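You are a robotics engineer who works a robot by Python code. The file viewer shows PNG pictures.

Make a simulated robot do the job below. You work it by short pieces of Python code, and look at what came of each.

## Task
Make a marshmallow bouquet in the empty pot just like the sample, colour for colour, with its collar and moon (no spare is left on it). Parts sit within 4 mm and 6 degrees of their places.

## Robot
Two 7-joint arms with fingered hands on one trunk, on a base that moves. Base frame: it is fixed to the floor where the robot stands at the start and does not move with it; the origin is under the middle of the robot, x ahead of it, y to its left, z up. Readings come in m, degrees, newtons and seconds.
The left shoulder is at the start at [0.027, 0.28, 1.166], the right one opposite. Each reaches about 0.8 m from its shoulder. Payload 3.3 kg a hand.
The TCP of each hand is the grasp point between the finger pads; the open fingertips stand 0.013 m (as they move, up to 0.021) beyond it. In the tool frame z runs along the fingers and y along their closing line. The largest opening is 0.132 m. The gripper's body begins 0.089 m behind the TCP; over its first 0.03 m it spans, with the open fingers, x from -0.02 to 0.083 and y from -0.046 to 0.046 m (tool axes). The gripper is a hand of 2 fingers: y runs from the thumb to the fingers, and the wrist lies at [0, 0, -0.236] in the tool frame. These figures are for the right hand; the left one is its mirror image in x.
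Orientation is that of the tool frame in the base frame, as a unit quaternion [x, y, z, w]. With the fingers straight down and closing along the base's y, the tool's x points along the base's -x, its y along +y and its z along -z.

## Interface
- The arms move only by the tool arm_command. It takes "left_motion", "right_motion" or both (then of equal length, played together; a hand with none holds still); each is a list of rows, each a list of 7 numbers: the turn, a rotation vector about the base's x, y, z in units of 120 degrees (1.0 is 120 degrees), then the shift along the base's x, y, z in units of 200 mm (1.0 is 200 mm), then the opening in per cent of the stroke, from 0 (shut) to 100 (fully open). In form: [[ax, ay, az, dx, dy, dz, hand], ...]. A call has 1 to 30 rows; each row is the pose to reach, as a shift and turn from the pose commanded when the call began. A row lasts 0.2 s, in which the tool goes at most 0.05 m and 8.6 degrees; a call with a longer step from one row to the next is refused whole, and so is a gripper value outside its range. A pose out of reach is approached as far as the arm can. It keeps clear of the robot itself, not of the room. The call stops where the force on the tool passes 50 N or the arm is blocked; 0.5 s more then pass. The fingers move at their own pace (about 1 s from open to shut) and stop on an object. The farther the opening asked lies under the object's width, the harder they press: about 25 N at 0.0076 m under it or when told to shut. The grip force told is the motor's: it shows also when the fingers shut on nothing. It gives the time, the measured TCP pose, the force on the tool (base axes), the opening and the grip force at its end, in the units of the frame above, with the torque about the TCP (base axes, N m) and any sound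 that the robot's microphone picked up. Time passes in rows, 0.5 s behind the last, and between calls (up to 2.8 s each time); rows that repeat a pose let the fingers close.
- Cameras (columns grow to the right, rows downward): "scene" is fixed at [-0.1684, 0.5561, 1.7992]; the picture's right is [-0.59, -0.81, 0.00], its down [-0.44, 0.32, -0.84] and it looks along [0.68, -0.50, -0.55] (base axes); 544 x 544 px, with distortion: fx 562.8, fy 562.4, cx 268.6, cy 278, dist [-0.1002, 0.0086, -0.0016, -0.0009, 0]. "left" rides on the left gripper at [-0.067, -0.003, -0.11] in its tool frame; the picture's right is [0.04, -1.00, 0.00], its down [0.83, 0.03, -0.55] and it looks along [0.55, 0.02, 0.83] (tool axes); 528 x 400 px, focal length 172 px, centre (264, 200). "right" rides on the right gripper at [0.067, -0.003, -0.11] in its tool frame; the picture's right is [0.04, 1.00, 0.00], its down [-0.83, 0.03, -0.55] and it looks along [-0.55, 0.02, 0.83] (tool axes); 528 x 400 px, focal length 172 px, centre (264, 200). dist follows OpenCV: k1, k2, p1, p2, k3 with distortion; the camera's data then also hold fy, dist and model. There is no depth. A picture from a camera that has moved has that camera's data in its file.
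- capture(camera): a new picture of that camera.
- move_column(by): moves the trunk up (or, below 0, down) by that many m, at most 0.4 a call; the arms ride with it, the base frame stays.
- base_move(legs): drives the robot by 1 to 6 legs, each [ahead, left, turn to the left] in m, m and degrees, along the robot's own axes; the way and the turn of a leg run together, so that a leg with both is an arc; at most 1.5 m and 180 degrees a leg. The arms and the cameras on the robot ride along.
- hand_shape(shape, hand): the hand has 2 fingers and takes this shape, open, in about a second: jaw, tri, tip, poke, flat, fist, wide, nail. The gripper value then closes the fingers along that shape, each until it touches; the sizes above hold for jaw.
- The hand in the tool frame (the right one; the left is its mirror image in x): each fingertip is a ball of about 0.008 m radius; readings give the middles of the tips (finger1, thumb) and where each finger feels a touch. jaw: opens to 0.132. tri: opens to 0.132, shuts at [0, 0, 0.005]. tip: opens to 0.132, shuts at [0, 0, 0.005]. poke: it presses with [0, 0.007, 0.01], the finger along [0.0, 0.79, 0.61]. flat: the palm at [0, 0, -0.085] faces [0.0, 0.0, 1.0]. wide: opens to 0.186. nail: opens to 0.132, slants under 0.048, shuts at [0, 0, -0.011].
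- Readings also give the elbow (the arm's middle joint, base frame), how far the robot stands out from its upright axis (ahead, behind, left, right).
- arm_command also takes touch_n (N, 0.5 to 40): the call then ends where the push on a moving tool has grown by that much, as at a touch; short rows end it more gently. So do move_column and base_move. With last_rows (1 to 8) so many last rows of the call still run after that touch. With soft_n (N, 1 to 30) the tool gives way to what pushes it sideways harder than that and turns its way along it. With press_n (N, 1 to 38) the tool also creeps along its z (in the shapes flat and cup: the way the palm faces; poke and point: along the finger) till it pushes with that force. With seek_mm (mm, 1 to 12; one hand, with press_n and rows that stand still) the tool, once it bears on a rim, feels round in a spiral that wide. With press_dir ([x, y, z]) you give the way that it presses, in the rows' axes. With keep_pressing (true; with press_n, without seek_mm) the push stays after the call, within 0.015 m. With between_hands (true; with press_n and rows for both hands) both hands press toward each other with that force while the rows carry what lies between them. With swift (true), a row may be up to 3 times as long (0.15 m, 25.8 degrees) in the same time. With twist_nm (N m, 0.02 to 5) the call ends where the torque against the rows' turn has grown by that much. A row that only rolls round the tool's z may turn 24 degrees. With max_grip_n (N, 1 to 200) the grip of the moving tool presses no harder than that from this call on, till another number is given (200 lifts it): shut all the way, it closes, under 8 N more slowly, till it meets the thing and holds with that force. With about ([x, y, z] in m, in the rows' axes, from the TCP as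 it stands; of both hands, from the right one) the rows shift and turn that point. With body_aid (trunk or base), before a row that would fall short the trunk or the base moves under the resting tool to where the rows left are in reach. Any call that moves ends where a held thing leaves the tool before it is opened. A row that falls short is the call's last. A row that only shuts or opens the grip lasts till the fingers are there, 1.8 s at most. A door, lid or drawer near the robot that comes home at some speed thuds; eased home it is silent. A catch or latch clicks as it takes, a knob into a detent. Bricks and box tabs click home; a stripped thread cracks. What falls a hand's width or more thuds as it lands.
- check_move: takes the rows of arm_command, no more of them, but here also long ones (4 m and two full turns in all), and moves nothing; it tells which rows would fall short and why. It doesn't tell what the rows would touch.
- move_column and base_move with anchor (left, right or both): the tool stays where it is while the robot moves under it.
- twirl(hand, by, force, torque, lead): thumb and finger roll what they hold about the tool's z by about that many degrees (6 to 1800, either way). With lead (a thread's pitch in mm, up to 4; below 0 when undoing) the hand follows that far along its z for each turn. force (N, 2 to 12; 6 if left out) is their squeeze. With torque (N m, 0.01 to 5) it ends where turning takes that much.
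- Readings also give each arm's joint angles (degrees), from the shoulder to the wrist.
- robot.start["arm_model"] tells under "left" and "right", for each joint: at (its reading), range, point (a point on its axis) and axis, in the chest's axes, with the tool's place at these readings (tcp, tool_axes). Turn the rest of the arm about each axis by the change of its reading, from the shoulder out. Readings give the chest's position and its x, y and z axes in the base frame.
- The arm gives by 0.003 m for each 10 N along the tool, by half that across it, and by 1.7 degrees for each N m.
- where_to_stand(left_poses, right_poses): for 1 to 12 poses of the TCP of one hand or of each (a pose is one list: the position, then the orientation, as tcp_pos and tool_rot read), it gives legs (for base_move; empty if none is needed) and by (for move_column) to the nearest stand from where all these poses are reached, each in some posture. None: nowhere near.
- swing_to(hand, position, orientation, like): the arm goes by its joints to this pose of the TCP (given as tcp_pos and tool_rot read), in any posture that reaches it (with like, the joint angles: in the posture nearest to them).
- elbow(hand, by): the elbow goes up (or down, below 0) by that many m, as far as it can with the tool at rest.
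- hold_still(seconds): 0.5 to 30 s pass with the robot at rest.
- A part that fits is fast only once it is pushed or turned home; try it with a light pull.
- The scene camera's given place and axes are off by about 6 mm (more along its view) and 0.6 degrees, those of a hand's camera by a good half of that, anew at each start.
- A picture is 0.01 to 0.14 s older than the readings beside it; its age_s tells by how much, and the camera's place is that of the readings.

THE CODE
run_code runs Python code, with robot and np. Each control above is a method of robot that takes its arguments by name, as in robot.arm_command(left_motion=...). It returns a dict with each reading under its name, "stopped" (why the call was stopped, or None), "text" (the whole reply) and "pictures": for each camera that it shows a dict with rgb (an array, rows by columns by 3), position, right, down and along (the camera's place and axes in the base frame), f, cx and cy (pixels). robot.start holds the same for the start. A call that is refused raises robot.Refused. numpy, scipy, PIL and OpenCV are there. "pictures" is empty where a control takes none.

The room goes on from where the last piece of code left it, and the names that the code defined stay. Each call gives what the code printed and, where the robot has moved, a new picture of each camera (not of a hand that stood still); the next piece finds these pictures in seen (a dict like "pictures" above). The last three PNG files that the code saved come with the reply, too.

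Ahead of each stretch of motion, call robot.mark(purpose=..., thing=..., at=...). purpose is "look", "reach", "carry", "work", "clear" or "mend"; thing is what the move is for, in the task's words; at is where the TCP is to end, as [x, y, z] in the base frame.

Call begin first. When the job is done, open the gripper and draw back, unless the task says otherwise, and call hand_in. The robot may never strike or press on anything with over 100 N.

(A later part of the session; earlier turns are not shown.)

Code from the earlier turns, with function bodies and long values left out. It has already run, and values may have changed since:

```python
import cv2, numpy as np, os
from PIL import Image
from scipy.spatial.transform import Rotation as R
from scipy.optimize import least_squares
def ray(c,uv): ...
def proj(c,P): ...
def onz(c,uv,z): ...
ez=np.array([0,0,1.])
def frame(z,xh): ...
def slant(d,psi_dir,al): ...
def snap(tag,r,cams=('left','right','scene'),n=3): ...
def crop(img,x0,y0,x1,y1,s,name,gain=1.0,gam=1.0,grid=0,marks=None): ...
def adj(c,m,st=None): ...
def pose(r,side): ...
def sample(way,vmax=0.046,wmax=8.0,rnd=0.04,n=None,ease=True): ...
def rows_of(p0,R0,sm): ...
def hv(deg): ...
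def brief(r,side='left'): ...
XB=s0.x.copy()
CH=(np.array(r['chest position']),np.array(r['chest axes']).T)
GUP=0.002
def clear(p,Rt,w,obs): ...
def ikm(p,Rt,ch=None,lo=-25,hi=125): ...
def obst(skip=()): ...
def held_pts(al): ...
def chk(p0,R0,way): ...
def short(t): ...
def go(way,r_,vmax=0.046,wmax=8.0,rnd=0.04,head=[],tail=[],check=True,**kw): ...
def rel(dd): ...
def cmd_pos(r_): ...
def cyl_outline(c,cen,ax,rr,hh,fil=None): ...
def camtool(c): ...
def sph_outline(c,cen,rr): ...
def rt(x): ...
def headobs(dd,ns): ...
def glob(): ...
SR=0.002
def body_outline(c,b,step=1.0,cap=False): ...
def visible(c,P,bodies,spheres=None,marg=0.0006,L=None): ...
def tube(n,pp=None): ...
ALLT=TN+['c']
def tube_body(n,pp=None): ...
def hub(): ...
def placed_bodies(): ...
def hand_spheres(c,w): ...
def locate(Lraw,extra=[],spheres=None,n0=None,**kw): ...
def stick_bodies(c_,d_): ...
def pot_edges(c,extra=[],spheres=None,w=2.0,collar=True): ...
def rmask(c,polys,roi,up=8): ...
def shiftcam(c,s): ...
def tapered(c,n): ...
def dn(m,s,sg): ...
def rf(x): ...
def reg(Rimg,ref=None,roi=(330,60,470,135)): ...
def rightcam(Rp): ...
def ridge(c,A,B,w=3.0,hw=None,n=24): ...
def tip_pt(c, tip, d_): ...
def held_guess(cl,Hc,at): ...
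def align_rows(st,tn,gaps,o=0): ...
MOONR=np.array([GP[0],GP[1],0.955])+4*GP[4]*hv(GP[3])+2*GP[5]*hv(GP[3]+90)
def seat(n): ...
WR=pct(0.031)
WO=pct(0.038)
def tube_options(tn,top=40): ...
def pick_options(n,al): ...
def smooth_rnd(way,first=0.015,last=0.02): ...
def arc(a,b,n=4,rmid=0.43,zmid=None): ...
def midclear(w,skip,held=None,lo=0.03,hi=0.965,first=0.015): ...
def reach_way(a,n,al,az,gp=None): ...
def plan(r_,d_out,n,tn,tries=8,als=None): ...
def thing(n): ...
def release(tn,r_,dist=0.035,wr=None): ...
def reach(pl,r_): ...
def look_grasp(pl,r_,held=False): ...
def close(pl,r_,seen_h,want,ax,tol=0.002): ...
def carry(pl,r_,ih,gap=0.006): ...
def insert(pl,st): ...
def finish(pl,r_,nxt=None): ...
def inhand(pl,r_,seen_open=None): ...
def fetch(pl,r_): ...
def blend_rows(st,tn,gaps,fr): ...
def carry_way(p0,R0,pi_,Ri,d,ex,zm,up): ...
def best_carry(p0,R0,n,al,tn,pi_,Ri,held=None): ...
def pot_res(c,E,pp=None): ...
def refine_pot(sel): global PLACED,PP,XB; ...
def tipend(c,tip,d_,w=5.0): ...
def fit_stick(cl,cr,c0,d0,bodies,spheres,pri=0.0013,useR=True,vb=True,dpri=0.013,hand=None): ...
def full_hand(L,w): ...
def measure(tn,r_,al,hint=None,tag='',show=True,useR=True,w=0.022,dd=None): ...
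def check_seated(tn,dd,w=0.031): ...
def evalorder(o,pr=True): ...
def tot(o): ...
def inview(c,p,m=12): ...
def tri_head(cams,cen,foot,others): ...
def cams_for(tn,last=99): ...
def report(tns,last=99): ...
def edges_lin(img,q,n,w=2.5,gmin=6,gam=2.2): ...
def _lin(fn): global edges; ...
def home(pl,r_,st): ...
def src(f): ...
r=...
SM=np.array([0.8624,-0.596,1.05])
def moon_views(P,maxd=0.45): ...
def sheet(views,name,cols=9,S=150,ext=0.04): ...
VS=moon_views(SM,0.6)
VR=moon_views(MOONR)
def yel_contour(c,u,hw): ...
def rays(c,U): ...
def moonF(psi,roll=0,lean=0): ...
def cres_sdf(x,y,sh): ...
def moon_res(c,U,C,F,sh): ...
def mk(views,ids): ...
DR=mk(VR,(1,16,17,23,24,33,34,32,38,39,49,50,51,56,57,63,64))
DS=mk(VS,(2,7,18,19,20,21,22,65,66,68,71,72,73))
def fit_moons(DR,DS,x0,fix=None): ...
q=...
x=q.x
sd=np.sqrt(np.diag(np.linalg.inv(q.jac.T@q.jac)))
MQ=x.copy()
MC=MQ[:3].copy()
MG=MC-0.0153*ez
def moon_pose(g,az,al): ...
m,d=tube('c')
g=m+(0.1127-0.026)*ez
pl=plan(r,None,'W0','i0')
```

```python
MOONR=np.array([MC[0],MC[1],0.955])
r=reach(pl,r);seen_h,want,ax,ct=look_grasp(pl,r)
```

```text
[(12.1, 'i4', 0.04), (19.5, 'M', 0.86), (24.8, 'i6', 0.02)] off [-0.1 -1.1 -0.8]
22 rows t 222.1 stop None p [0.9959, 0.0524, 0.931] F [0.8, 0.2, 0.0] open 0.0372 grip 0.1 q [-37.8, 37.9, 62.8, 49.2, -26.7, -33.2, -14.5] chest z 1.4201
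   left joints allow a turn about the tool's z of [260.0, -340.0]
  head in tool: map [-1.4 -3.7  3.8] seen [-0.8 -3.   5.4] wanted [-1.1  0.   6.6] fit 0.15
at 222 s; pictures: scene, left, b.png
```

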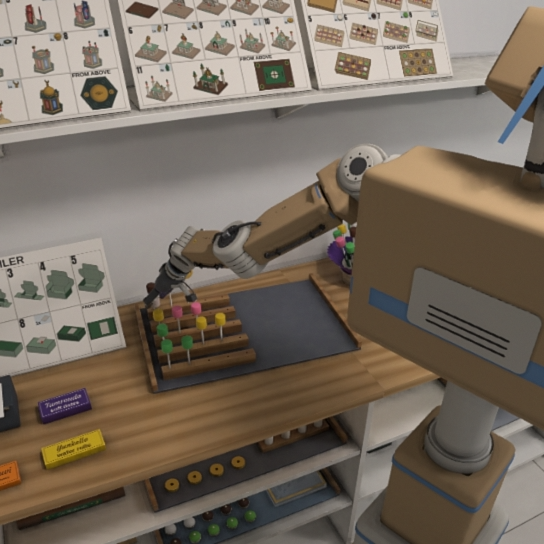

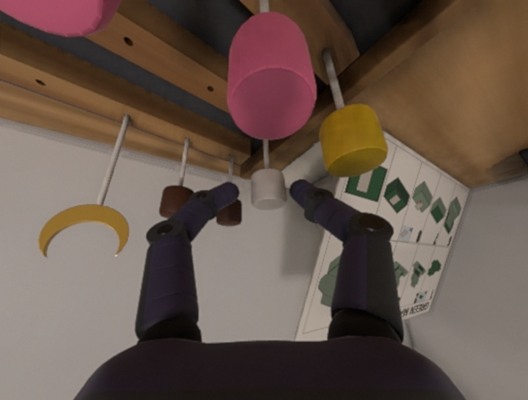

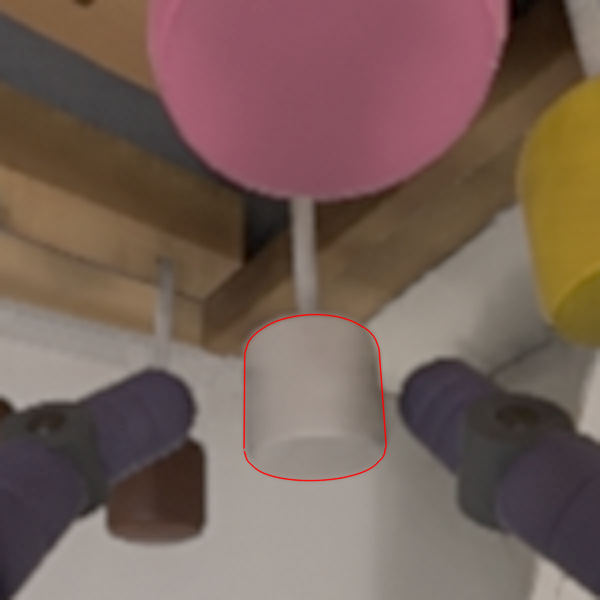

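```python
r,st=fetch(pl,r)
```

```text
corrected [ 0.3 -3.  -1.2]
t 224.3 stop None p [0.9938, 0.0557, 0.9321] F [-0.6, -1.4, -1.0] open 0.0208 grip 8.1 q [-38.5, 37.5, 63.4, 49.9, -27.2, -33.2, -14.2] chest z 1.4201
   left_touch [[-0.0002, 0.0129, 0.0051], [-0.0001, -0.0125, 0.0034]]
   left joints allow a turn about the tool's z of [260.0, -340.0]
  head in tool: map [-1.2  1.2  5.8] seen [ 0.1 -0.1  7.5] wanted [-1.1  0.   6.6] fit 0.17
  in hand [-0.5 -0.1  6.4] [ 0.572 -0.027 -0.82 ]
[(11.6, 'M', 0.19), (25.5, 'i10', 0.96), (32.1, 'Ms', 0.19), (0, -0.022)] off [ 0.4  0.1 -0.5]
22 rows t 229.2 stop None p [0.6028, -0.563, 1.0402] F [-0.5, -0.8, -0.5] open 0.0205 grip 8.6 q [19.4, 49.2, -21.4, 107.5, -59.8, -44.3, 14.4] chest z 1.4196
   left_touch [[-0.0002, 0.0132, 0.0046], [0.0, -0.0126, 0.0053]]
   left joints allow a turn about the tool's z of [200.0, -180.0]
   line n 24 res 0.03+-0.27 tip (0.01, 0);   line n 13 res -0.75+-0.20 tip None;
  pot edges 582 med 0.34 n [-0.1 -0.2 -0.9 -0.2  0.4  1.5] 
  head [-0.3  0.1  6.6] axis [ 0.568 -0.02  -0.823] gap 10.9 lat(side,fore) [1.6 4.3] prior [ 2.1  3.6 11. ] angle 0.2
at 229 s; pictures: scene, left, b.png, a.png
```

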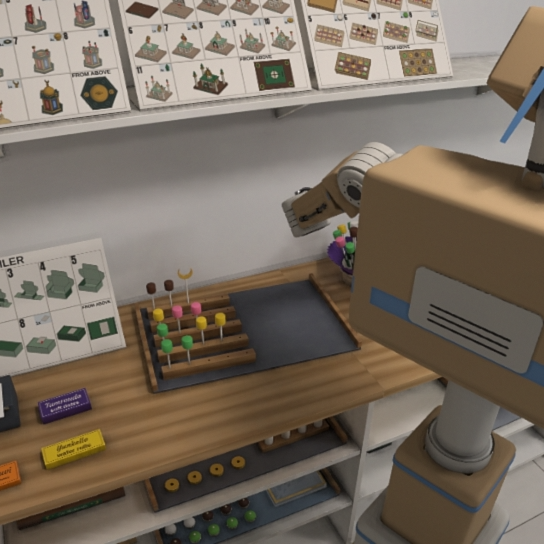

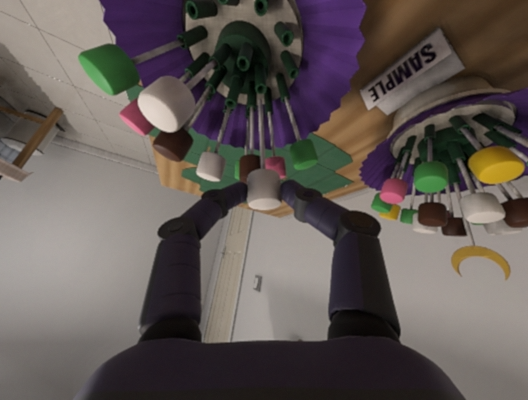

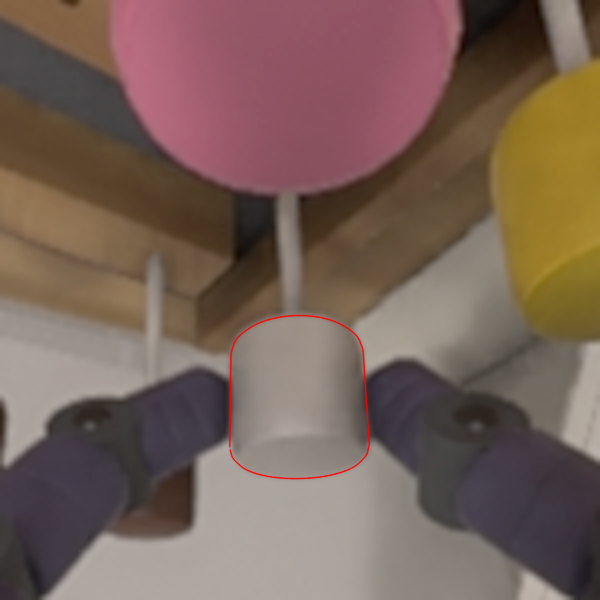

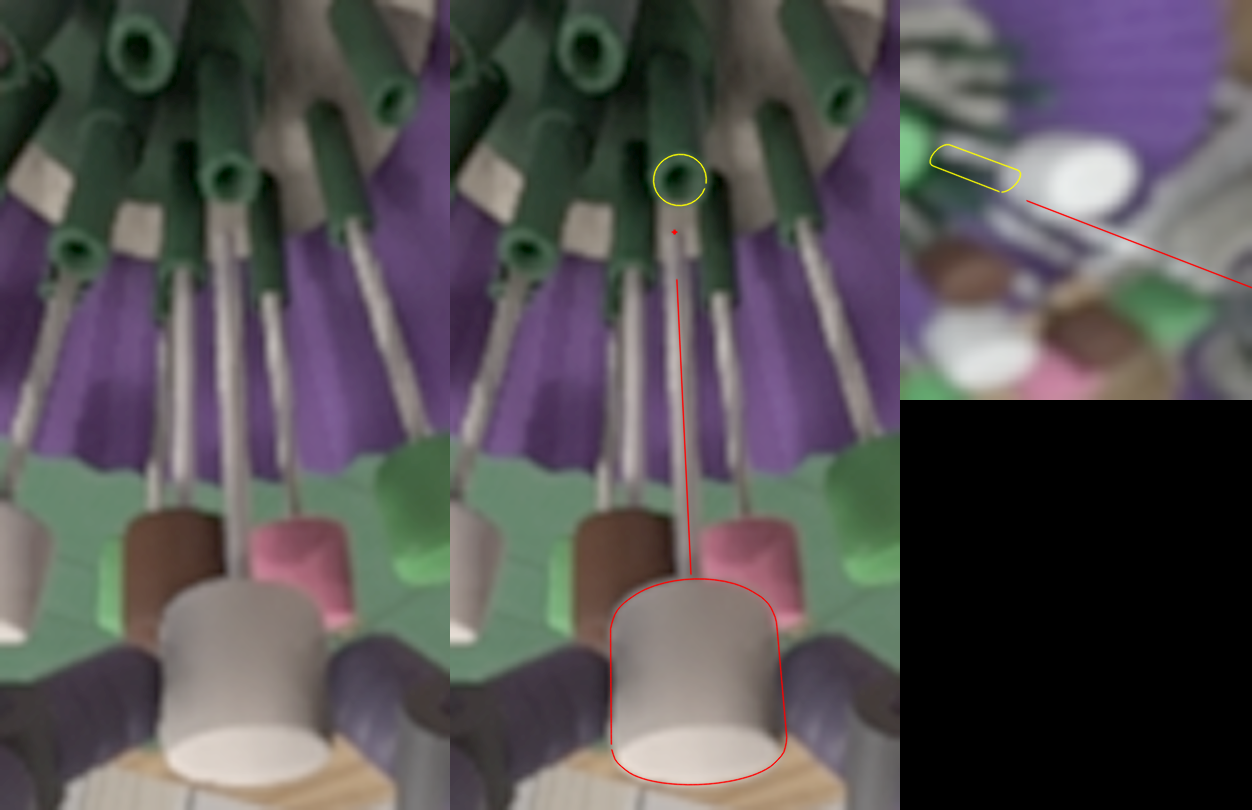

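```python
r,st2=home(pl,r,st)
```

```text
cmd-true [-1.1 -3.7] correct by [-1.  -2.3]
   line n 24 res 0.00+-0.60 tip (-0.06, 47);   line n 10 res -1.18+-0.32 tip None;
  pot edges 596 med 0.34 n [-0.7 -0.1  0.5 -0.9  1.5  0.8] 
  head [-0.6 -0.1  6.2] axis [ 0.572 -0.023 -0.82 ] gap 5.1 lat(side,fore) [ 0.7 -0.9] prior [0.6 0.  5. ] angle 0.2
  cmd-true [-0.9 -1.6] correct by [-0.2  1.3]
  9 rows stopped in row 9 (left [0.0, -0.4, 1.7] [0.5974, -0.562, 1.0055]
   line n 17 res 0.04+-0.67 tip None;   line n 0 res 0.00+-0.00 tip None;
  pot edges 697 med 0.36 n [-0.5 -0.2 -0.3 -0.7  0.5  0.2] 
  head [-0.2  0.8  6.4] axis [ 0.572 -0.006 -0.82 ] gap -24.8 lat(side,fore) [-0.4  1.8] prior [  0.4   1.4 -24.9] angle 1.1
at 233 s; pictures: scene, left, a.png
```

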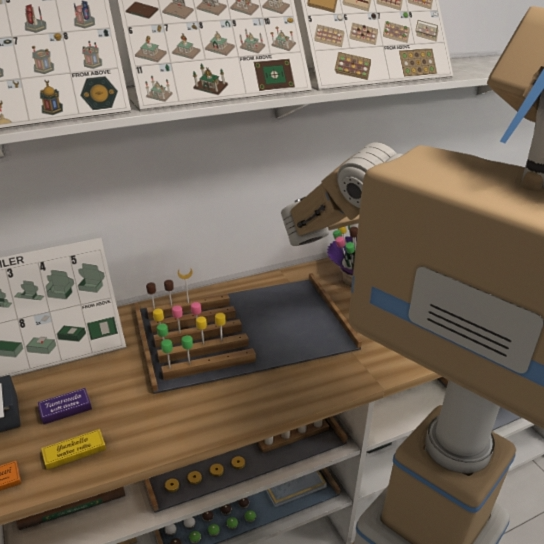

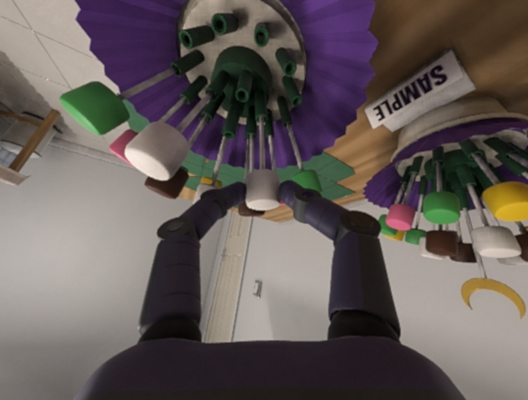

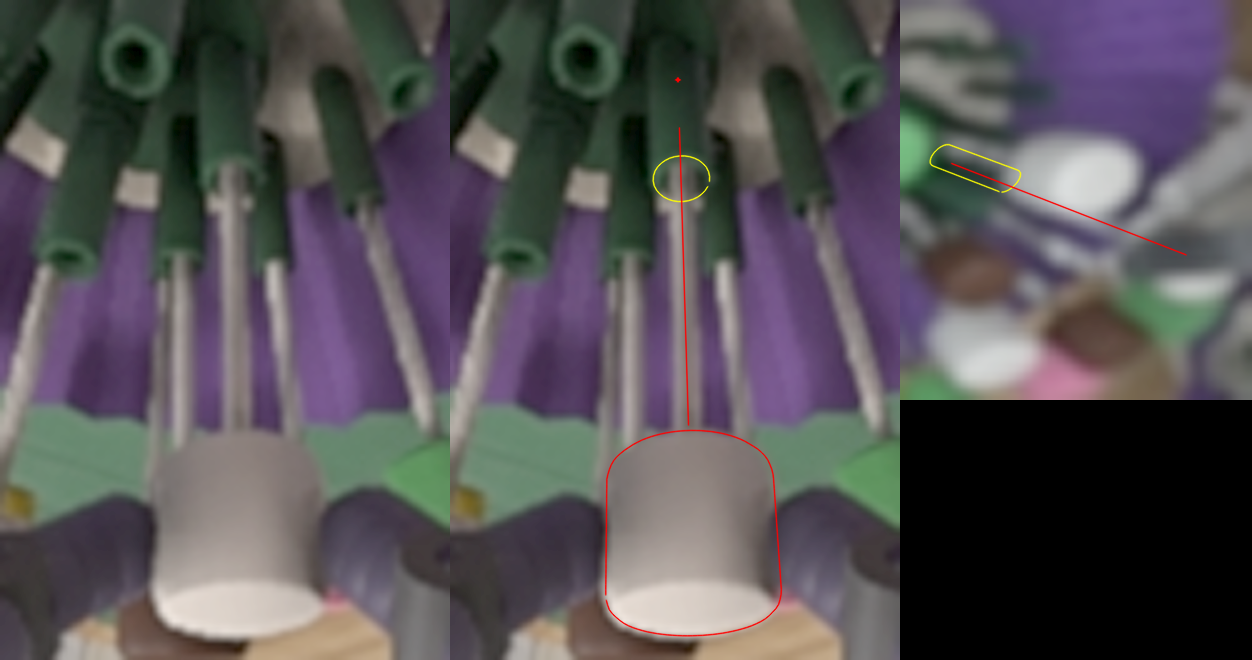

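```python
r,_=finish(pl,r)
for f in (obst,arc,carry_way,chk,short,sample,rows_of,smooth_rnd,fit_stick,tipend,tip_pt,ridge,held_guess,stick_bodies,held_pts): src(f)
print(WO,WR,SR)
```

```text
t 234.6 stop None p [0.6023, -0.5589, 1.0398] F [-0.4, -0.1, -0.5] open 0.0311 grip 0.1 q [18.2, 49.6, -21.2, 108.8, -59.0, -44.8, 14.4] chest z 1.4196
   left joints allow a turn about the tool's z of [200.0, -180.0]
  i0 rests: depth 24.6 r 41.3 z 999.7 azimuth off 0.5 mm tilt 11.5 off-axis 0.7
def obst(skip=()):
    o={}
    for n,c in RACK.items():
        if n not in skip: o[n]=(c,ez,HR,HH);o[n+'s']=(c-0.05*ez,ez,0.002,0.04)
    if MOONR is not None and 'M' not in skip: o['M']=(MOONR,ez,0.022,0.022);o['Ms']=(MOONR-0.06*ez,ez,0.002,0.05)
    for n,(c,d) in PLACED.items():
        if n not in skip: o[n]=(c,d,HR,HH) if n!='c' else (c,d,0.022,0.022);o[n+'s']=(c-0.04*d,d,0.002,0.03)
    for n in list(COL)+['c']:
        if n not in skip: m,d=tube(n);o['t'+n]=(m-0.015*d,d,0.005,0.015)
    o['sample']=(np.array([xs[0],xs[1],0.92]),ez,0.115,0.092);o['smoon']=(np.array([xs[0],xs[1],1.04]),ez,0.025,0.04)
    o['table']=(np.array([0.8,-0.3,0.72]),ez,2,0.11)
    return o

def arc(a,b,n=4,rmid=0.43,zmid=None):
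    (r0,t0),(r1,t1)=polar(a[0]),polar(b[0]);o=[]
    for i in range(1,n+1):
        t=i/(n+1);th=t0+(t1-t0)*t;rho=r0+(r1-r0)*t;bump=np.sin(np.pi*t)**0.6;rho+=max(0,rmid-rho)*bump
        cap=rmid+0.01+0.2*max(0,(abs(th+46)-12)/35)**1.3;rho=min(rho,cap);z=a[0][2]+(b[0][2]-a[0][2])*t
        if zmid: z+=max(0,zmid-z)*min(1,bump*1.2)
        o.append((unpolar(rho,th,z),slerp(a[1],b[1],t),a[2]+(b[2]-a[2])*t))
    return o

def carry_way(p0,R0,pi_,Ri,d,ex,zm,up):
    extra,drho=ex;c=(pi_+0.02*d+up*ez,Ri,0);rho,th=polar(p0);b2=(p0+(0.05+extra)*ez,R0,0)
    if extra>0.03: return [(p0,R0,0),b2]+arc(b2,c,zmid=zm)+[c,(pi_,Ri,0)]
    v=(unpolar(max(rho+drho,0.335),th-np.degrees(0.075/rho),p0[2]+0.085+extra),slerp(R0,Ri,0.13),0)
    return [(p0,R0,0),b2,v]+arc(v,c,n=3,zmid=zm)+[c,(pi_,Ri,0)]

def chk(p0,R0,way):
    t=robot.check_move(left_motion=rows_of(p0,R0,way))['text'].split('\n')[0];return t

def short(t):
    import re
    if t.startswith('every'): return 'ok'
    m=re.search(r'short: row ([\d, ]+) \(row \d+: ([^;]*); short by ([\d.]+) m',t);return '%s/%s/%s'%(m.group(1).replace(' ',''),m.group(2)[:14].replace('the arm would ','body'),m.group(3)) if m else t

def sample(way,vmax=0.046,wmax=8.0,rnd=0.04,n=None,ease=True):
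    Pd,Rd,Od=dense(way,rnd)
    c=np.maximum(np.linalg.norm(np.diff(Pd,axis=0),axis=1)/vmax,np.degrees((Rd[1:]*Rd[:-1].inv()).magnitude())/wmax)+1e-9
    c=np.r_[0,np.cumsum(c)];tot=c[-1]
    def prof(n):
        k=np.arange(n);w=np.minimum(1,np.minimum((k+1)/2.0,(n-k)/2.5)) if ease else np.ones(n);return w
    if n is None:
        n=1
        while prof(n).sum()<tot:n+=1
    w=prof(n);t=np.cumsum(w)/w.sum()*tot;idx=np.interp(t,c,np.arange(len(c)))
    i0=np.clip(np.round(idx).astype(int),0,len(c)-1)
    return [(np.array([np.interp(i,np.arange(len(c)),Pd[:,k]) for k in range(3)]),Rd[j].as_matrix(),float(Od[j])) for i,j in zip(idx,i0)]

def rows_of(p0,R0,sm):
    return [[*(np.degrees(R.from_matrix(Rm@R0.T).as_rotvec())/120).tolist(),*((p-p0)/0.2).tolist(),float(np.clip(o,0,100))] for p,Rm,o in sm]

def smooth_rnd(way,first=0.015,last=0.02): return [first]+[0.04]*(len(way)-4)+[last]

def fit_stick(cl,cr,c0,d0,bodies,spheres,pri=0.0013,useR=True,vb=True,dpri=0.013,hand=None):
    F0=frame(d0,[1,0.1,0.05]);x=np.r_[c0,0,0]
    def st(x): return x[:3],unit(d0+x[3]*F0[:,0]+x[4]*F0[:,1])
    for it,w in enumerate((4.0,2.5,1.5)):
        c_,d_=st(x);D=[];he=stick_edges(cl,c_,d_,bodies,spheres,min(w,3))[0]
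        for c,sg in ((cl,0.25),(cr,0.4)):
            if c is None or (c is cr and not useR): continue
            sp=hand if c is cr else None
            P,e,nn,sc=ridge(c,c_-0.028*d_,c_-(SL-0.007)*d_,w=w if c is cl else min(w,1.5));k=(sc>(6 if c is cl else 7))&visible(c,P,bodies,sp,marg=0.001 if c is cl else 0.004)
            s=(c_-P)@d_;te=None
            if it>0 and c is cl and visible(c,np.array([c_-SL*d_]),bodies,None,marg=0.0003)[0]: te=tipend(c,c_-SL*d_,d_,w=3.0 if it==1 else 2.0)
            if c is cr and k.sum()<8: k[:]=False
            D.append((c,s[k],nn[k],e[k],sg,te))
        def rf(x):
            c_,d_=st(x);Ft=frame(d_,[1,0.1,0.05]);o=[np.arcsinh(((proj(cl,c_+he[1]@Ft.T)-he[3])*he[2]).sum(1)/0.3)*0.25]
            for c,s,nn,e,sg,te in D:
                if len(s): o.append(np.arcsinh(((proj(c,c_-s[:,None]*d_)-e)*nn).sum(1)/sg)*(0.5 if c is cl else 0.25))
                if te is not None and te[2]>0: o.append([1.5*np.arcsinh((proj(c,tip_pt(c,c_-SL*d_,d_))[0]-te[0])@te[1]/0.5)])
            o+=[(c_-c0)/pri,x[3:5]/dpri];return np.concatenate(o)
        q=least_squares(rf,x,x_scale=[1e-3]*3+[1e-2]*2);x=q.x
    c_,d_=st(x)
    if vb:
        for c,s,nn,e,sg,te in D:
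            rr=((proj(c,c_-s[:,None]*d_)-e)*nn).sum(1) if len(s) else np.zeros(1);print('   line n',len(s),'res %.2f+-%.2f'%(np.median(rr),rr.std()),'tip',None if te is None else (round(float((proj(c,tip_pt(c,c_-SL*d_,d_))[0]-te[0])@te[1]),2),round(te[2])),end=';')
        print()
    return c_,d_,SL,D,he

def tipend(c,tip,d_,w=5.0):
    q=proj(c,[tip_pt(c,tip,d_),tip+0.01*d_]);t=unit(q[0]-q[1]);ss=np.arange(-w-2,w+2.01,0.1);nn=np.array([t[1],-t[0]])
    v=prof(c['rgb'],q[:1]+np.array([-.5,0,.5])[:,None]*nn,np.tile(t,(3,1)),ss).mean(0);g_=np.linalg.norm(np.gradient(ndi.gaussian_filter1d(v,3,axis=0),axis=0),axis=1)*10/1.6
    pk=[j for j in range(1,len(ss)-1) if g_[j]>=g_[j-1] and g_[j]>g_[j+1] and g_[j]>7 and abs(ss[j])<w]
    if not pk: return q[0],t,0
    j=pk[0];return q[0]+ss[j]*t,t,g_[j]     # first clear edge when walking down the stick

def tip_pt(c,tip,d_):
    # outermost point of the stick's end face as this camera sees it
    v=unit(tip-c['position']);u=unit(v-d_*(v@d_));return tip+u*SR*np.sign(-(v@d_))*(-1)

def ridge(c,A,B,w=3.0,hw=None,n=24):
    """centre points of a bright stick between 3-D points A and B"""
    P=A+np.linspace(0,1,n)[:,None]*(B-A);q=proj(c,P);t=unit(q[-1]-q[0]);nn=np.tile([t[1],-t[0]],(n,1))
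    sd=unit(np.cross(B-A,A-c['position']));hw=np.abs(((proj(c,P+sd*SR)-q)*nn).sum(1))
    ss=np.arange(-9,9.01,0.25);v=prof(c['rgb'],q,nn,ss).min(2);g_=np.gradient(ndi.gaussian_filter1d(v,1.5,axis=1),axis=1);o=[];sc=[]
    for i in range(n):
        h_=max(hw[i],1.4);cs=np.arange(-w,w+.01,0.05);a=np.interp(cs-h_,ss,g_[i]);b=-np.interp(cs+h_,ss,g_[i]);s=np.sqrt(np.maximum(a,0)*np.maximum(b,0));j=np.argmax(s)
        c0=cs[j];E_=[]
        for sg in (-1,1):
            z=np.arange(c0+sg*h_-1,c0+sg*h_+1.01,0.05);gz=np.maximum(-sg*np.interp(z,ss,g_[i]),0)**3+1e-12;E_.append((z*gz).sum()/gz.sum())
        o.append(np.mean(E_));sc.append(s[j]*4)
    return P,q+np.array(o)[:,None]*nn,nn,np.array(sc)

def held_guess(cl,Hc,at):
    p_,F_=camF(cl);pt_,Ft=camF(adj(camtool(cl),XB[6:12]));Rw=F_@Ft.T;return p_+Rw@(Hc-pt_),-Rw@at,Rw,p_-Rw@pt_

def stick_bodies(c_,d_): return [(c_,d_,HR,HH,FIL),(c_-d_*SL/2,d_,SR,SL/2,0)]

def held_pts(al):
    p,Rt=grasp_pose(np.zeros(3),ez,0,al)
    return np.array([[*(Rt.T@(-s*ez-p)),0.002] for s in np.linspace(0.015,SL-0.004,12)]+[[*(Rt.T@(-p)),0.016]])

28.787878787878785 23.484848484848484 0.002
at 235 s; pictures: scene, left, c.png
```

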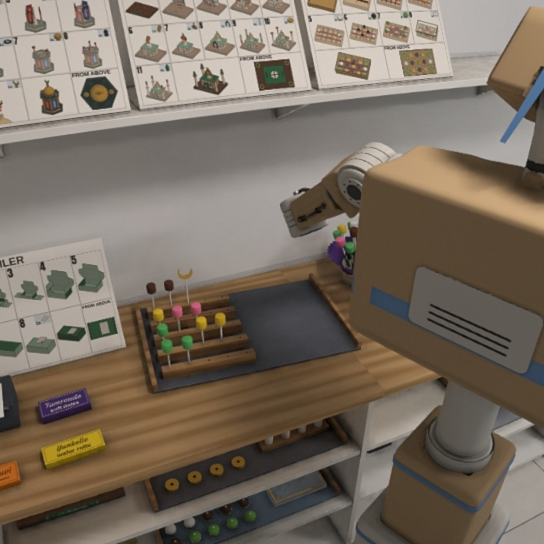

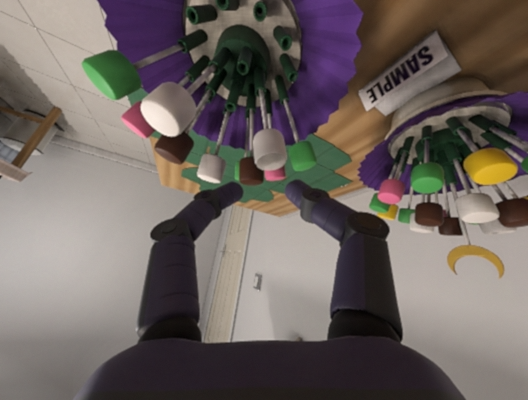

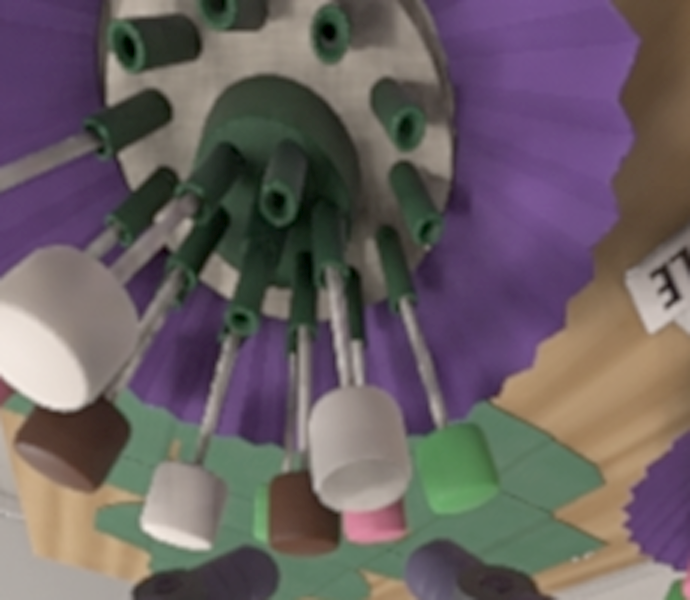

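```python
def yel_contour(c,u,hw):
    im=c['rgb'].astype(np.float32);x0,y0=max(0,int(u[0]-hw)),max(0,int(u[1]-hw));x1,y1=min(528,int(u[0]+hw)),min(400,int(u[1]+hw));s=6
    sub=im[y0:y1,x0:x1];Y=(sub[...,0]+sub[...,1])/2-sub[...,2];Yb=cv2.resize(Y,None,fx=s,fy=s,interpolation=cv2.INTER_CUBIC)
    big=cv2.resize(sub,None,fx=s,fy=s,interpolation=cv2.INTER_CUBIC);okc=(big[...,1]>0.68*big[...,0])
    hi=np.percentile(Yb[okc&(Yb>45)],70);lo=np.median(Yb[(Yb<30)&(big.mean(2)>100)]);M=((Yb>(hi+lo)/2)&okc).astype(np.uint8)
    nl,lab,stt,cen=cv2.connectedComponentsWithStats(M);uc=(np.array(u)-[x0,y0])*s;k=1+np.argmax(stt[1:,4]*(np.linalg.norm(cen[1:]-uc,axis=1)<0.45*hw*s))
    cs,_=cv2.findContours((lab==k).astype(np.uint8),cv2.RETR_EXTERNAL,cv2.CHAIN_APPROX_NONE);P=cs[0][:,0,:][::4].astype(float)
    wall=cv2.erode(((big.mean(2)>72)&okc).astype(np.uint8),np.ones((17,17),np.uint8));ok=wall[P[:,1].astype(int),P[:,0].astype(int)]>0
    ok&=(P[:,0]>6)&(P[:,0]<Yb.shape[1]-8)&(P[:,1]>6)&(P[:,1]<Yb.shape[0]-8)
    return (P[ok]+.5)/s-.5+[x0,y0]
VS=moon_views(MQ[6:9],0.6);VR=moon_views(MC);print([v[0] for v in VS],[v[0] for v in VR])
DR=mk(VR,(1,16,17,23,24,33,34,38,39,49,50,51,56,57,63,64,74,75));DS=mk(VS,(2,7,18,19,20,21,22,65,66,68,71,72,73,76,77,78,79))
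print([(i,len(U)) for i,c,U in DR],[(i,len(U)) for i,c,U in DS])
q=fit_moons(DR,DS,MQ[:17]);x=q.x;sd=np.sqrt(np.diag(np.linalg.inv(q.jac.T@q.jac)))
print('rack',x[:3].round(4),np.degrees(x[3:6]).round(1),'+-',(sd[:3]*1000).round(1),np.degrees(sd[3:6]).round(1));print('sample',x[6:9].round(4),np.degrees(x[9:12]).round(1),'+-',(sd[6:9]*1000).round(1),np.degrees(sd[9:12]).round(1));print('shape',(x[12:16]*1000).round(1),x[16].round(2),np.median(abs(q.fun))*0.6)
MQ=x.copy();MC=MQ[:3].copy();MSH=MQ[12:16].copy()
def moon_loop(sh):
    Ro,Ri,e=sh[:3];yt=(Ro**2-Ri**2+e*e)/(2*e);xt=np.sqrt(Ro**2-yt**2);a0=np.arctan2(yt,xt);a1=np.arctan2(yt-e,xt)
    A=np.linspace(a0,-np.pi-a0,40);B=np.linspace(-np.pi-a1,a1,40);return np.r_[np.c_[Ro*np.cos(A),Ro*np.sin(A)],np.c_[Ri*np.cos(B),Ri*np.sin(B)+e]]
def moon_marks(c,C,F,sh,Ls=0.128):
    lp=moon_loop(sh);return [(proj(c,C+np.c_[lp,np.full(len(lp),h*sh[3])]@F.T),(255,0,0),'l') for h in (-.5,.5)]+[(proj(c,[C-sh[0]*F[:,1],C-Ls*F[:,1]]),(0,0,255),'l')]
T=[]
for D,o,ids in ((DR,0,(50,74)),(DS,6,(2,77))):
    for i,c,U in D:
        if i in ids:
            u=proj(c,x[o:o+3])[0].astype(int);x0=int(np.clip(u[0]-60,0,408));y0=int(np.clip(u[1]-130,0,230));T.append(crop(c['rgb'],x0,y0,x0+120,y0+170,3,None,gam=0.7,marks=moon_marks(c,x[o:o+3],moonF(*x[o+3:o+6]),MSH)))
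Image.fromarray(np.hstack(T)).save('a.png')
sc=seen['scene'];crop(sc['rgb'],0,40,400,200,3,'b.png',grid=20)
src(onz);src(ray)
```

```text
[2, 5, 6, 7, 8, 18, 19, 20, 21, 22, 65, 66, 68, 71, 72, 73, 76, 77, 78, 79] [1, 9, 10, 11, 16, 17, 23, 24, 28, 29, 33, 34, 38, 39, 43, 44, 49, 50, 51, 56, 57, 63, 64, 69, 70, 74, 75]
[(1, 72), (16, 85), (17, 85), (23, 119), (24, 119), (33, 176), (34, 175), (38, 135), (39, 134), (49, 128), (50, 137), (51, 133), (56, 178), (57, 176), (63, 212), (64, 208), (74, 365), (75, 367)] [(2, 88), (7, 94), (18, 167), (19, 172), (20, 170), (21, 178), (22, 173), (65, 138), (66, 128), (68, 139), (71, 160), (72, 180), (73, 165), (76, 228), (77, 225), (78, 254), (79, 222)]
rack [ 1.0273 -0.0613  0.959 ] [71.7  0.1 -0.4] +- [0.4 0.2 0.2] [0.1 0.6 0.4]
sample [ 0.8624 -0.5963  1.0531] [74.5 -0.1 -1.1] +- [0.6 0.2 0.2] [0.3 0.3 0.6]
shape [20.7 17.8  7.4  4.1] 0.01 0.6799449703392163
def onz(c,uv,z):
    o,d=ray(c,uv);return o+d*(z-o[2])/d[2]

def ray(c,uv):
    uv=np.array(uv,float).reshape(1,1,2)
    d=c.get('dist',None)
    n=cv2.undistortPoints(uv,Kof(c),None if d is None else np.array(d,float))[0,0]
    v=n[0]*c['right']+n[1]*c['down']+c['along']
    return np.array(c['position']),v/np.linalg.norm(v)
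at 235 s; pictures: a.png, b.png
```

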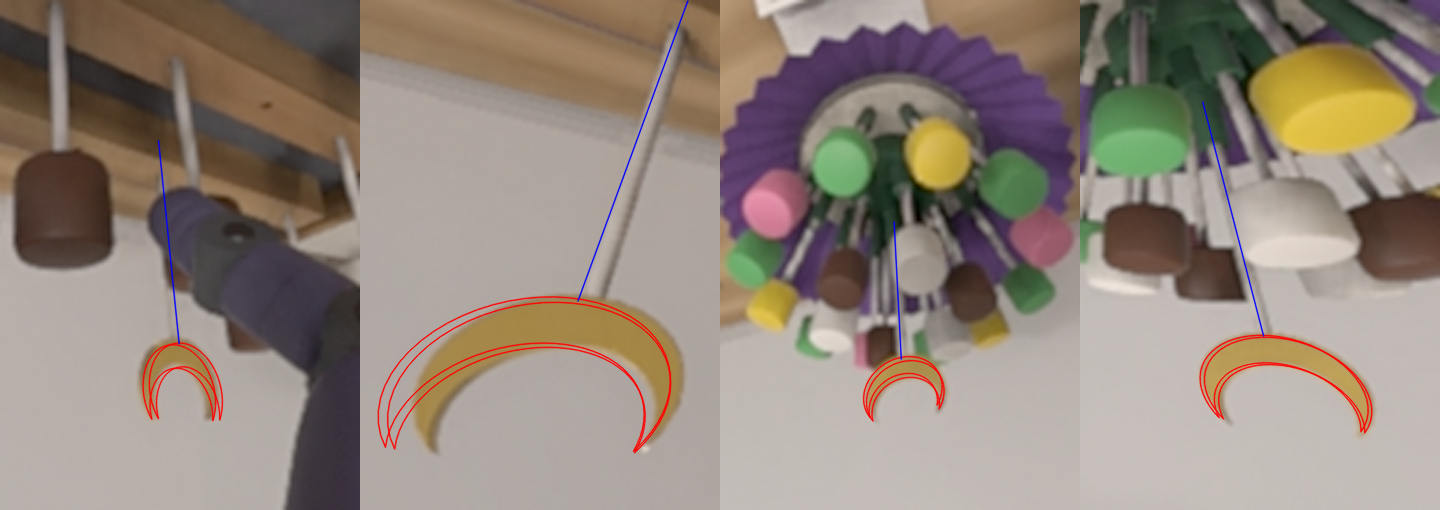

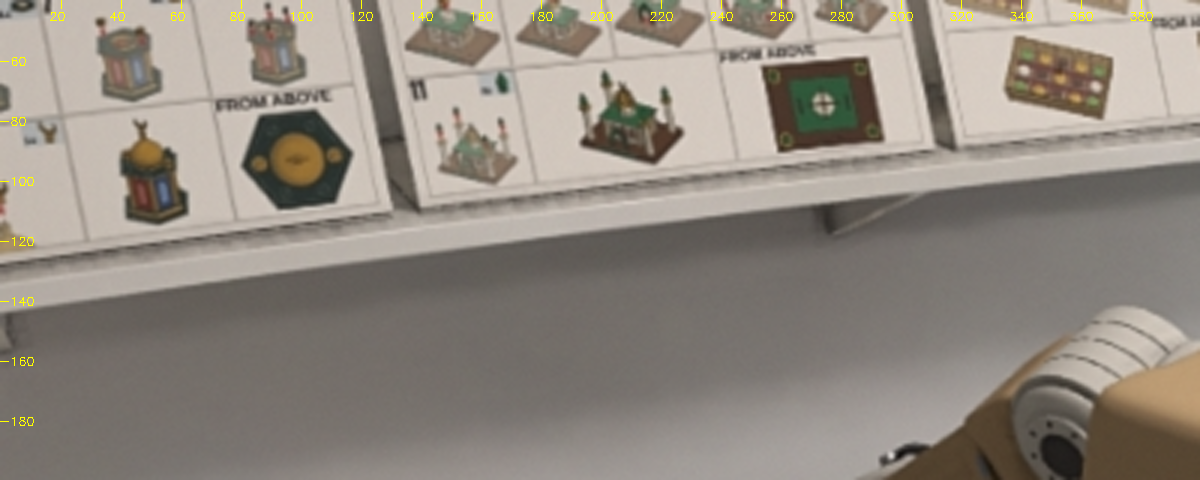

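```python
def moon_sd(c,U,C,F,sh):
    D=rays(c,U)@F;o=F.T@(c['position']-C);best=None
    for h in (-.5,-.25,0,.25,.5):
        t=(h*sh[3]-o[2])/D[:,2];v=cres_sdf(o[0]+t*D[:,0],o[1]+t*D[:,1],sh);best=v if best is None else np.minimum(best,v)
    return best
def fit_groups(G,X0,sh0,fixsh=False,po=0.0008):
    ng=len(G);nv=sum(len(g) for g in G);x=np.r_[np.concatenate(X0),sh0,0,np.zeros(2*nv)];b=6*ng
    sc=np.r_[np.tile([.001]*3+[.02]*3,ng),[.001]*4,.1,np.ones(2*nv)*.5];Wt={}
    for it in range(4):
        k=b+5
        for gi,g in enumerate(G):
            F=moonF(*x[6*gi+3:6*gi+6])
            for i,c,U in g:
                U2=U+x[k:k+2];k+=2;s0=moon_sd(c,U2,x[6*gi:6*gi+3],F,x[b:b+4]);gr=np.hypot(moon_sd(c,U2+[.05,0],x[6*gi:6*gi+3],F,x[b:b+4])-s0,moon_sd(c,U2+[0,.05],x[6*gi:6*gi+3],F,x[b:b+4])-s0)/.05;Wt[gi,i]=1/np.maximum(gr,0.5*np.median(gr))
        x_=x.copy()
        def f(z,det=False):
            x=x_+z*sc;out=[];k=b+5;dt=[]
            for gi,g in enumerate(G):
                F=moonF(*x[6*gi+3:6*gi+6]);C=x[6*gi:6*gi+3]
                for i,c,U in g:
                    off=x[k:k+2];k+=2;e=moon_sd(c,U+off,C,F,x[b:b+4])*Wt[gi,i]-x[b+4];out.append(np.arcsinh(e/0.4)*0.5);sg=np.hypot(po*172/((C-c['position'])@c['along']),0.4);out.append(off/sg);dt.append((i,round(float(np.median(abs(e))),2),off.round(1).tolist()))
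                out.append(x[6*gi+4:6*gi+6]/0.03)
            out.append([x[b+4]/0.3]);out.append((x[b:b+4]-sh0)/(1e-5 if fixsh else 0.004))
            return dt if det else np.concatenate(out)
        q=least_squares(lambda z:f(z-10),np.full(len(x),10.),diff_step=1e-3,max_nfev=15);x=x_+(q.x-10)*sc
    sd=np.sqrt(np.diag(np.linalg.inv(q.jac.T@q.jac)))*sc
    for gi in range(ng): print(gi,x[6*gi:6*gi+3].round(4),np.degrees(x[6*gi+3:6*gi+6]).round(1),'+-',(sd[6*gi:6*gi+3]*1000).round(1),np.degrees(sd[6*gi+3:6*gi+6]).round(1))
    print('shape',(x[b:b+4]*1000).round(1),x[b+4].round(2));print(f(q.x-10,True));return x
x=fit_groups([[v for v in DR if 1<v[0]<70],[v for v in DR if v[0]>70],DS],[MQ[:6],MQ[:6],MQ[6:12]],MSH)
x2=fit_groups([[v for v in DR if v[0]>1],DS],[x[:6],x[12:18]],x[18:22])
```

```text
0 [ 1.0327 -0.0618  0.9575] [70.7 -0.4  0.5] +- [0.6 0.2 0.2] [0.3 0.5 0.5]
1 [ 1.0334 -0.0602  0.9574] [70.   0.9 -0.6] +- [0.5 0.4 0.4] [0.8 0.5 1.1]
2 [ 0.8629 -0.5964  1.0531] [73.6  0.7  0.1] +- [0.6 0.3 0.2] [0.4 0.3 0.6]
shape [20.7 17.   7.7  4.7] -0.34
[(16, 0.07, [0.3, -0.3]), (17, 0.08, [-0.0, -0.2]), (23, 0.1, [0.6, -0.5]), (24, 0.08, [0.6, -0.6]), (33, 0.09, [0.1, -0.8]), (34, 0.11, [-0.8, -0.7]), (38, 0.1, [-0.4, 0.1]), (39, 0.08, [-0.5, 0.3]), (49, 0.08, [-0.7, 1.0]), (50, 0.08, [-0.7, 0.9]), (51, 0.11, [0.6, 0.1]), (56, 0.1, [1.2, 0.8]), (57, 0.09, [0.7, 0.6]), (63, 0.07, [1.7, -0.0]), (64, 0.09, [-0.5, 0.5]), (74, 0.09, [1.5, 1.1]), (75, 0.09, [-0.8, 1.4]), (2, 0.08, [-0.4, 0.4]), (7, 0.07, [0.6, -0.0]), (18, 0.08, [-0.3, 0.2]), (19, 0.08, [0.1, 1.1]), (20, 0.08, [0.3, 0.2]), (21, 0.08, [0.2, 1.0]), (22, 0.09, [0.2, 0.7]), (65, 0.1, [2.3, 0.8]), (66, 0.12, [1.1, 0.2]), (68, 0.08, [0.1, 0.3]), (71, 0.08, [0.6, -0.5]), (72, 0.12, [0.7, -0.8]), (73, 0.09, [-1.0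, -1.8]), (76, 0.08, [-0.6, -1.1]), (77, 0.07, [-0.2, 0.5]), (78, 0.09, [-1.1, -0.5]), (79, 0.08, [-0.1, -0.8])]
0 [ 1.0344 -0.0616  0.9572] [70.9  0.5  0.1] +- [0.3 0.2 0.2] [0.2 0.3 0.4]
1 [ 0.8639 -0.5968  1.0531] [73.8  0.7  0.1] +- [0.6 0.2 0.2] [0.4 0.3 0.6]
shape [20.7 17.1  7.8  4.7] -0.3
[(16, 0.06, [0.2, -0.4]), (17, 0.07, [-0.1, -0.4]), (23, 0.09, [0.4, -0.6]), (24, 0.07, [0.4, -0.6]), (33, 0.09, [0.3, -0.9]), (34, 0.1, [-0.6, -0.8]), (38, 0.09, [-0.4, 0.0]), (39, 0.09, [-0.5, 0.3]), (49, 0.09, [-1.1, 0.9]), (50, 0.09, [-1.1, 0.9]), (51, 0.11, [0.2, 0.1]), (56, 0.1, [1.2, 0.8]), (57, 0.09, [0.6, 0.6]), (63, 0.08, [2.3, 0.1]), (64, 0.08, [0.1, 0.5]), (74, 0.08, [-0.1, 1.0]), (75, 0.1, [-2.3, 1.3]), (2, 0.08, [-0.3, 0.7]), (7, 0.08, [0.7, -0.1]), (18, 0.08, [-0.6, 0.4]), (19, 0.09, [-0.2, 1.2]), (20, 0.08, [-0.0, 0.4]), (21, 0.07, [-0.1, 1.1]), (22, 0.09, [-0.1, 0.8]), (65, 0.11, [2.2, 0.8]), (66, 0.1, [1.0, 0.2]), (68, 0.08, [0.0, 0.3]), (71, 0.08, [0.7, -0.5]), (72, 0.12, [0.7, -0.8]), (73, 0.11, [-0.9, -1.8]), (76, 0.07, [-0.4, -1.0]), (77, 0.08, [-0.0, 0.6]), (78, 0.09, [-0.9, -0.5]), (79, 0.08, [0.0, -0.7])]
at 235 s; pictures: none, as the robot has not moved
```

```python
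MC=np.array([1.0335,-0.0612,0.9574]);MSH=np.array([0.0206,0.0171,0.0077,0.0045]);MPSI=70.7;MOONR=np.array([MC[0],MC[1],0.955]);MG=MC-0.015*ez;SLM=0.1264
uu=hv(-19);vv=hv(71);sc=seen['scene']
for px in ((240,277),(300,264),(130,298)): P=onz(sc,px,0.82);print('table back',P.round(3),(P@uu).round(3),(P@vv).round(3))
for px,U_ in (((277,117),1.13),((274,108),1.13),((306,104),0.93),((3,155),1.13),((200,120),0.90),((200,112),0.90)):
    o,d=ray(sc,px);P=o+d*(U_-o@uu)/(d@uu);print(px,P.round(3),'v',(P@vv).round(3))
DZ=0.13;pg,Rg=moon_pose(MG,MPSI,35);ph=pg+DZ*ez;wr=ph-0.236*Rg[:,2];print('wrist',wr.round(3),(wr@uu).round(3),(wr@vv).round(3))
for dz in (0.11,0.12,0.13,0.14,0.15,0.16):
    print(dz,[ (al,round(ikm(moon_pose(MG,MPSI,al)[0]+dz*ez,moon_pose(MG,MPSI,al)[1],lo=-60,hi=100))) for al in (30,35,40)])
p0,R0=pose(r,'left');a=(p0,R0,WR)
for dz in (0.13,0.14,0.15):
    b=(pg+dz*ez,Rg,WR);w=[a]+arc(a,b,zmid=1.06)+[b];print(dz,midclear(w,(),lo=0.02,first=0.03),short(chk(p0,R0,w[1:])),len(sample(w,rnd=smooth_rnd(w,0.03))))
```

```text
table back [ 1.1   -0.261  0.82 ] 1.125 0.112
table back [ 1.048 -0.465  0.82 ] 1.142 -0.098
table back [1.2   0.074 0.82 ] 1.11 0.461
(277, 117) [ 1.065 -0.378  1.324] v -0.01
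(274, 108) [ 1.068 -0.369  1.351] v -0.001
(306, 104) [ 0.873 -0.32   1.415] v -0.018
(3, 155) [1.302 0.311 1.301] v 0.718
(200, 120) [ 0.932 -0.059  1.409] v 0.248
(200, 112) [ 0.931 -0.06   1.427] v 0.247
wrist [ 0.988 -0.192  1.27 ] 0.996 0.14
0.11 [(30, 3), (35, 5), (40, 4)]
0.12 [(30, 8), (35, 10), (40, 10)]
0.13 [(30, 12), (35, 14), (40, 14)]
0.14 [(30, 15), (35, 17), (40, 17)]
0.15 [(30, 17), (35, 19), (40, 19)]
0.16 [(30, 19), (35, 21), (40, 22)]
0.13 [(19.8, 'i0', 0.02), (32.3, 'i10', 0.02), (43.2, 'i0s', 0.02)] ok 20
0.14 [(19.9, 'i0', 0.02), (32.3, 'i10', 0.02), (43.2, 'i0s', 0.02)] ok 20
0.15 [(19.9, 'i0', 0.02), (32.4, 'i10', 0.02), (43.2, 'i0s', 0.02)] ok 20
at 235 s; pictures: scene
```

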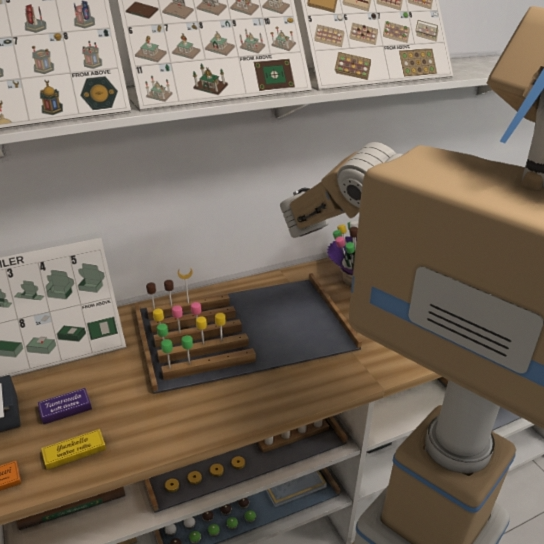

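```python
MAL=40;pg,Rg=moon_pose(MG,MPSI,MAL);DZ=0.13
p0,R0=pose(r,'left');off=p0-cmd_pos(r);a=(p0,R0,WR);b=(pg+DZ*ez+off,Rg,WR);w=[a]+arc(a,b,zmid=1.06)+[b]
print(midclear(w,(),lo=0.02,first=0.03),(off*1000).round(1))
robot.mark(purpose='reach',thing='moon',at=pg.tolist())
r=go(w,r,rnd=smooth_rnd(w,0.03,0.04))
dd=snap('over moon',r,cams=('left',));cw=adj(dd['left'],XB[6:12]);u=proj(cw,MC)[0].astype(int)
crop(cw['rgb'],u[0]-50,max(0,u[1]-70),u[0]+50,u[1]+60,6,'a.png',gam=0.7,marks=moon_marks(cw,MC,moonF(np.radians(MPSI)),MSH,0.108))
p1,R1=pose(r,'left');print('off target',(Rg.T@(p1-pg-DZ*ez)*1000).round(1),np.degrees(R.from_matrix(R1@Rg.T).as_rotvec()).round(1),r['left_elbow'])
```

```text
[(19.8, 'i0', 0.02), (32.3, 'i10', 0.02), (43.1, 'i0s', 0.02)] [-1.9 -0.9  0.2]
20 rows t 239.2 stop None p [1.0317, -0.0626, 1.0776] F [-0.2, -0.4, -0.6] open 0.0314 grip 0.1 q [42.3, 70.0, -8.2, 2.4, -32.2, -67.5, 32.1] chest z 1.4223
   left joints allow a turn about the tool's z of [210.0, -140.0]
off target [ 1.9 -1.2 -0.2] [0.2 0.4 0.1] [0.7431, -0.1815, 1.3679]
at 239 s; pictures: scene, left, a.png
```

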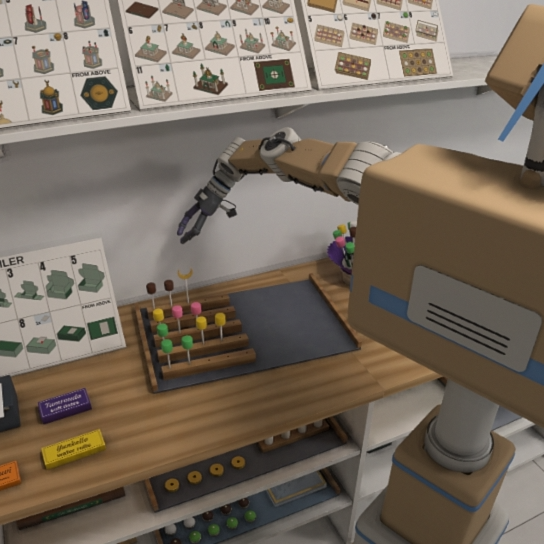

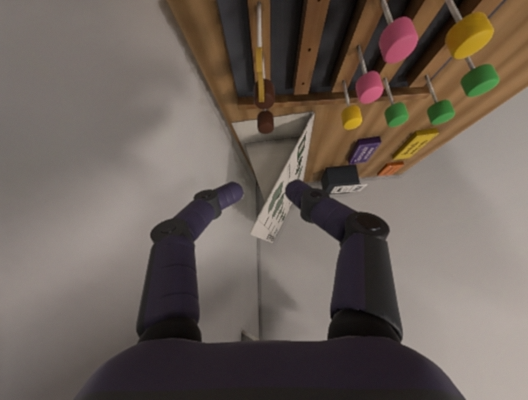

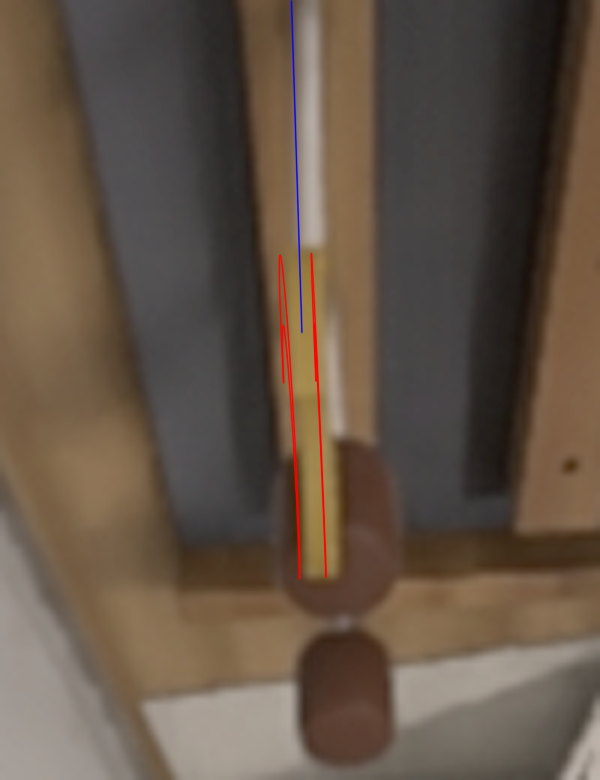

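```python
r=robot.move_column(by=float(pg[2]-p1[2]));brief(r)
dd=snap('at moon',r,cams=('left',));cw=adj(dd['left'],XB[6:12]);u=proj(cw,MC)[0].astype(int)
crop(cw['rgb'],214,70,314,260,5,'a.png',gam=0.7,marks=moon_marks(cw,MC,moonF(np.radians(MPSI)),MSH,0.108))
crop(cw['rgb'],214,70,314,260,5,'b.png',gam=0.7)
p1,R1=pose(r,'left');print('off target',(Rg.T@(p1-pg)*1000).round(1),np.degrees(R.from_matrix(R1@Rg.T).as_rotvec()).round(1),r['left_elbow'],r['chest position'],r['left_fingertips'])
```

```text
t 241.4 stop None p [1.0351, -0.0628, 0.9444] F [0.0, 0.4, 0.0] open 0.0314 grip 0.1 q [43.0, 69.9, -7.9, 2.4, -30.7, -67.5, 30.8] chest z 1.2884
off target [0.5 2.  2.8] [-0.1 -0.  -0. ] [0.7416, -0.1844, 1.2331] [0.1808, -0.1768, 1.2884] [[-0.0004, 0.024, 0.0062], [0.0003, -0.0238, 0.0046]]
at 241 s; pictures: scene, right, left, a.png, b.png
```

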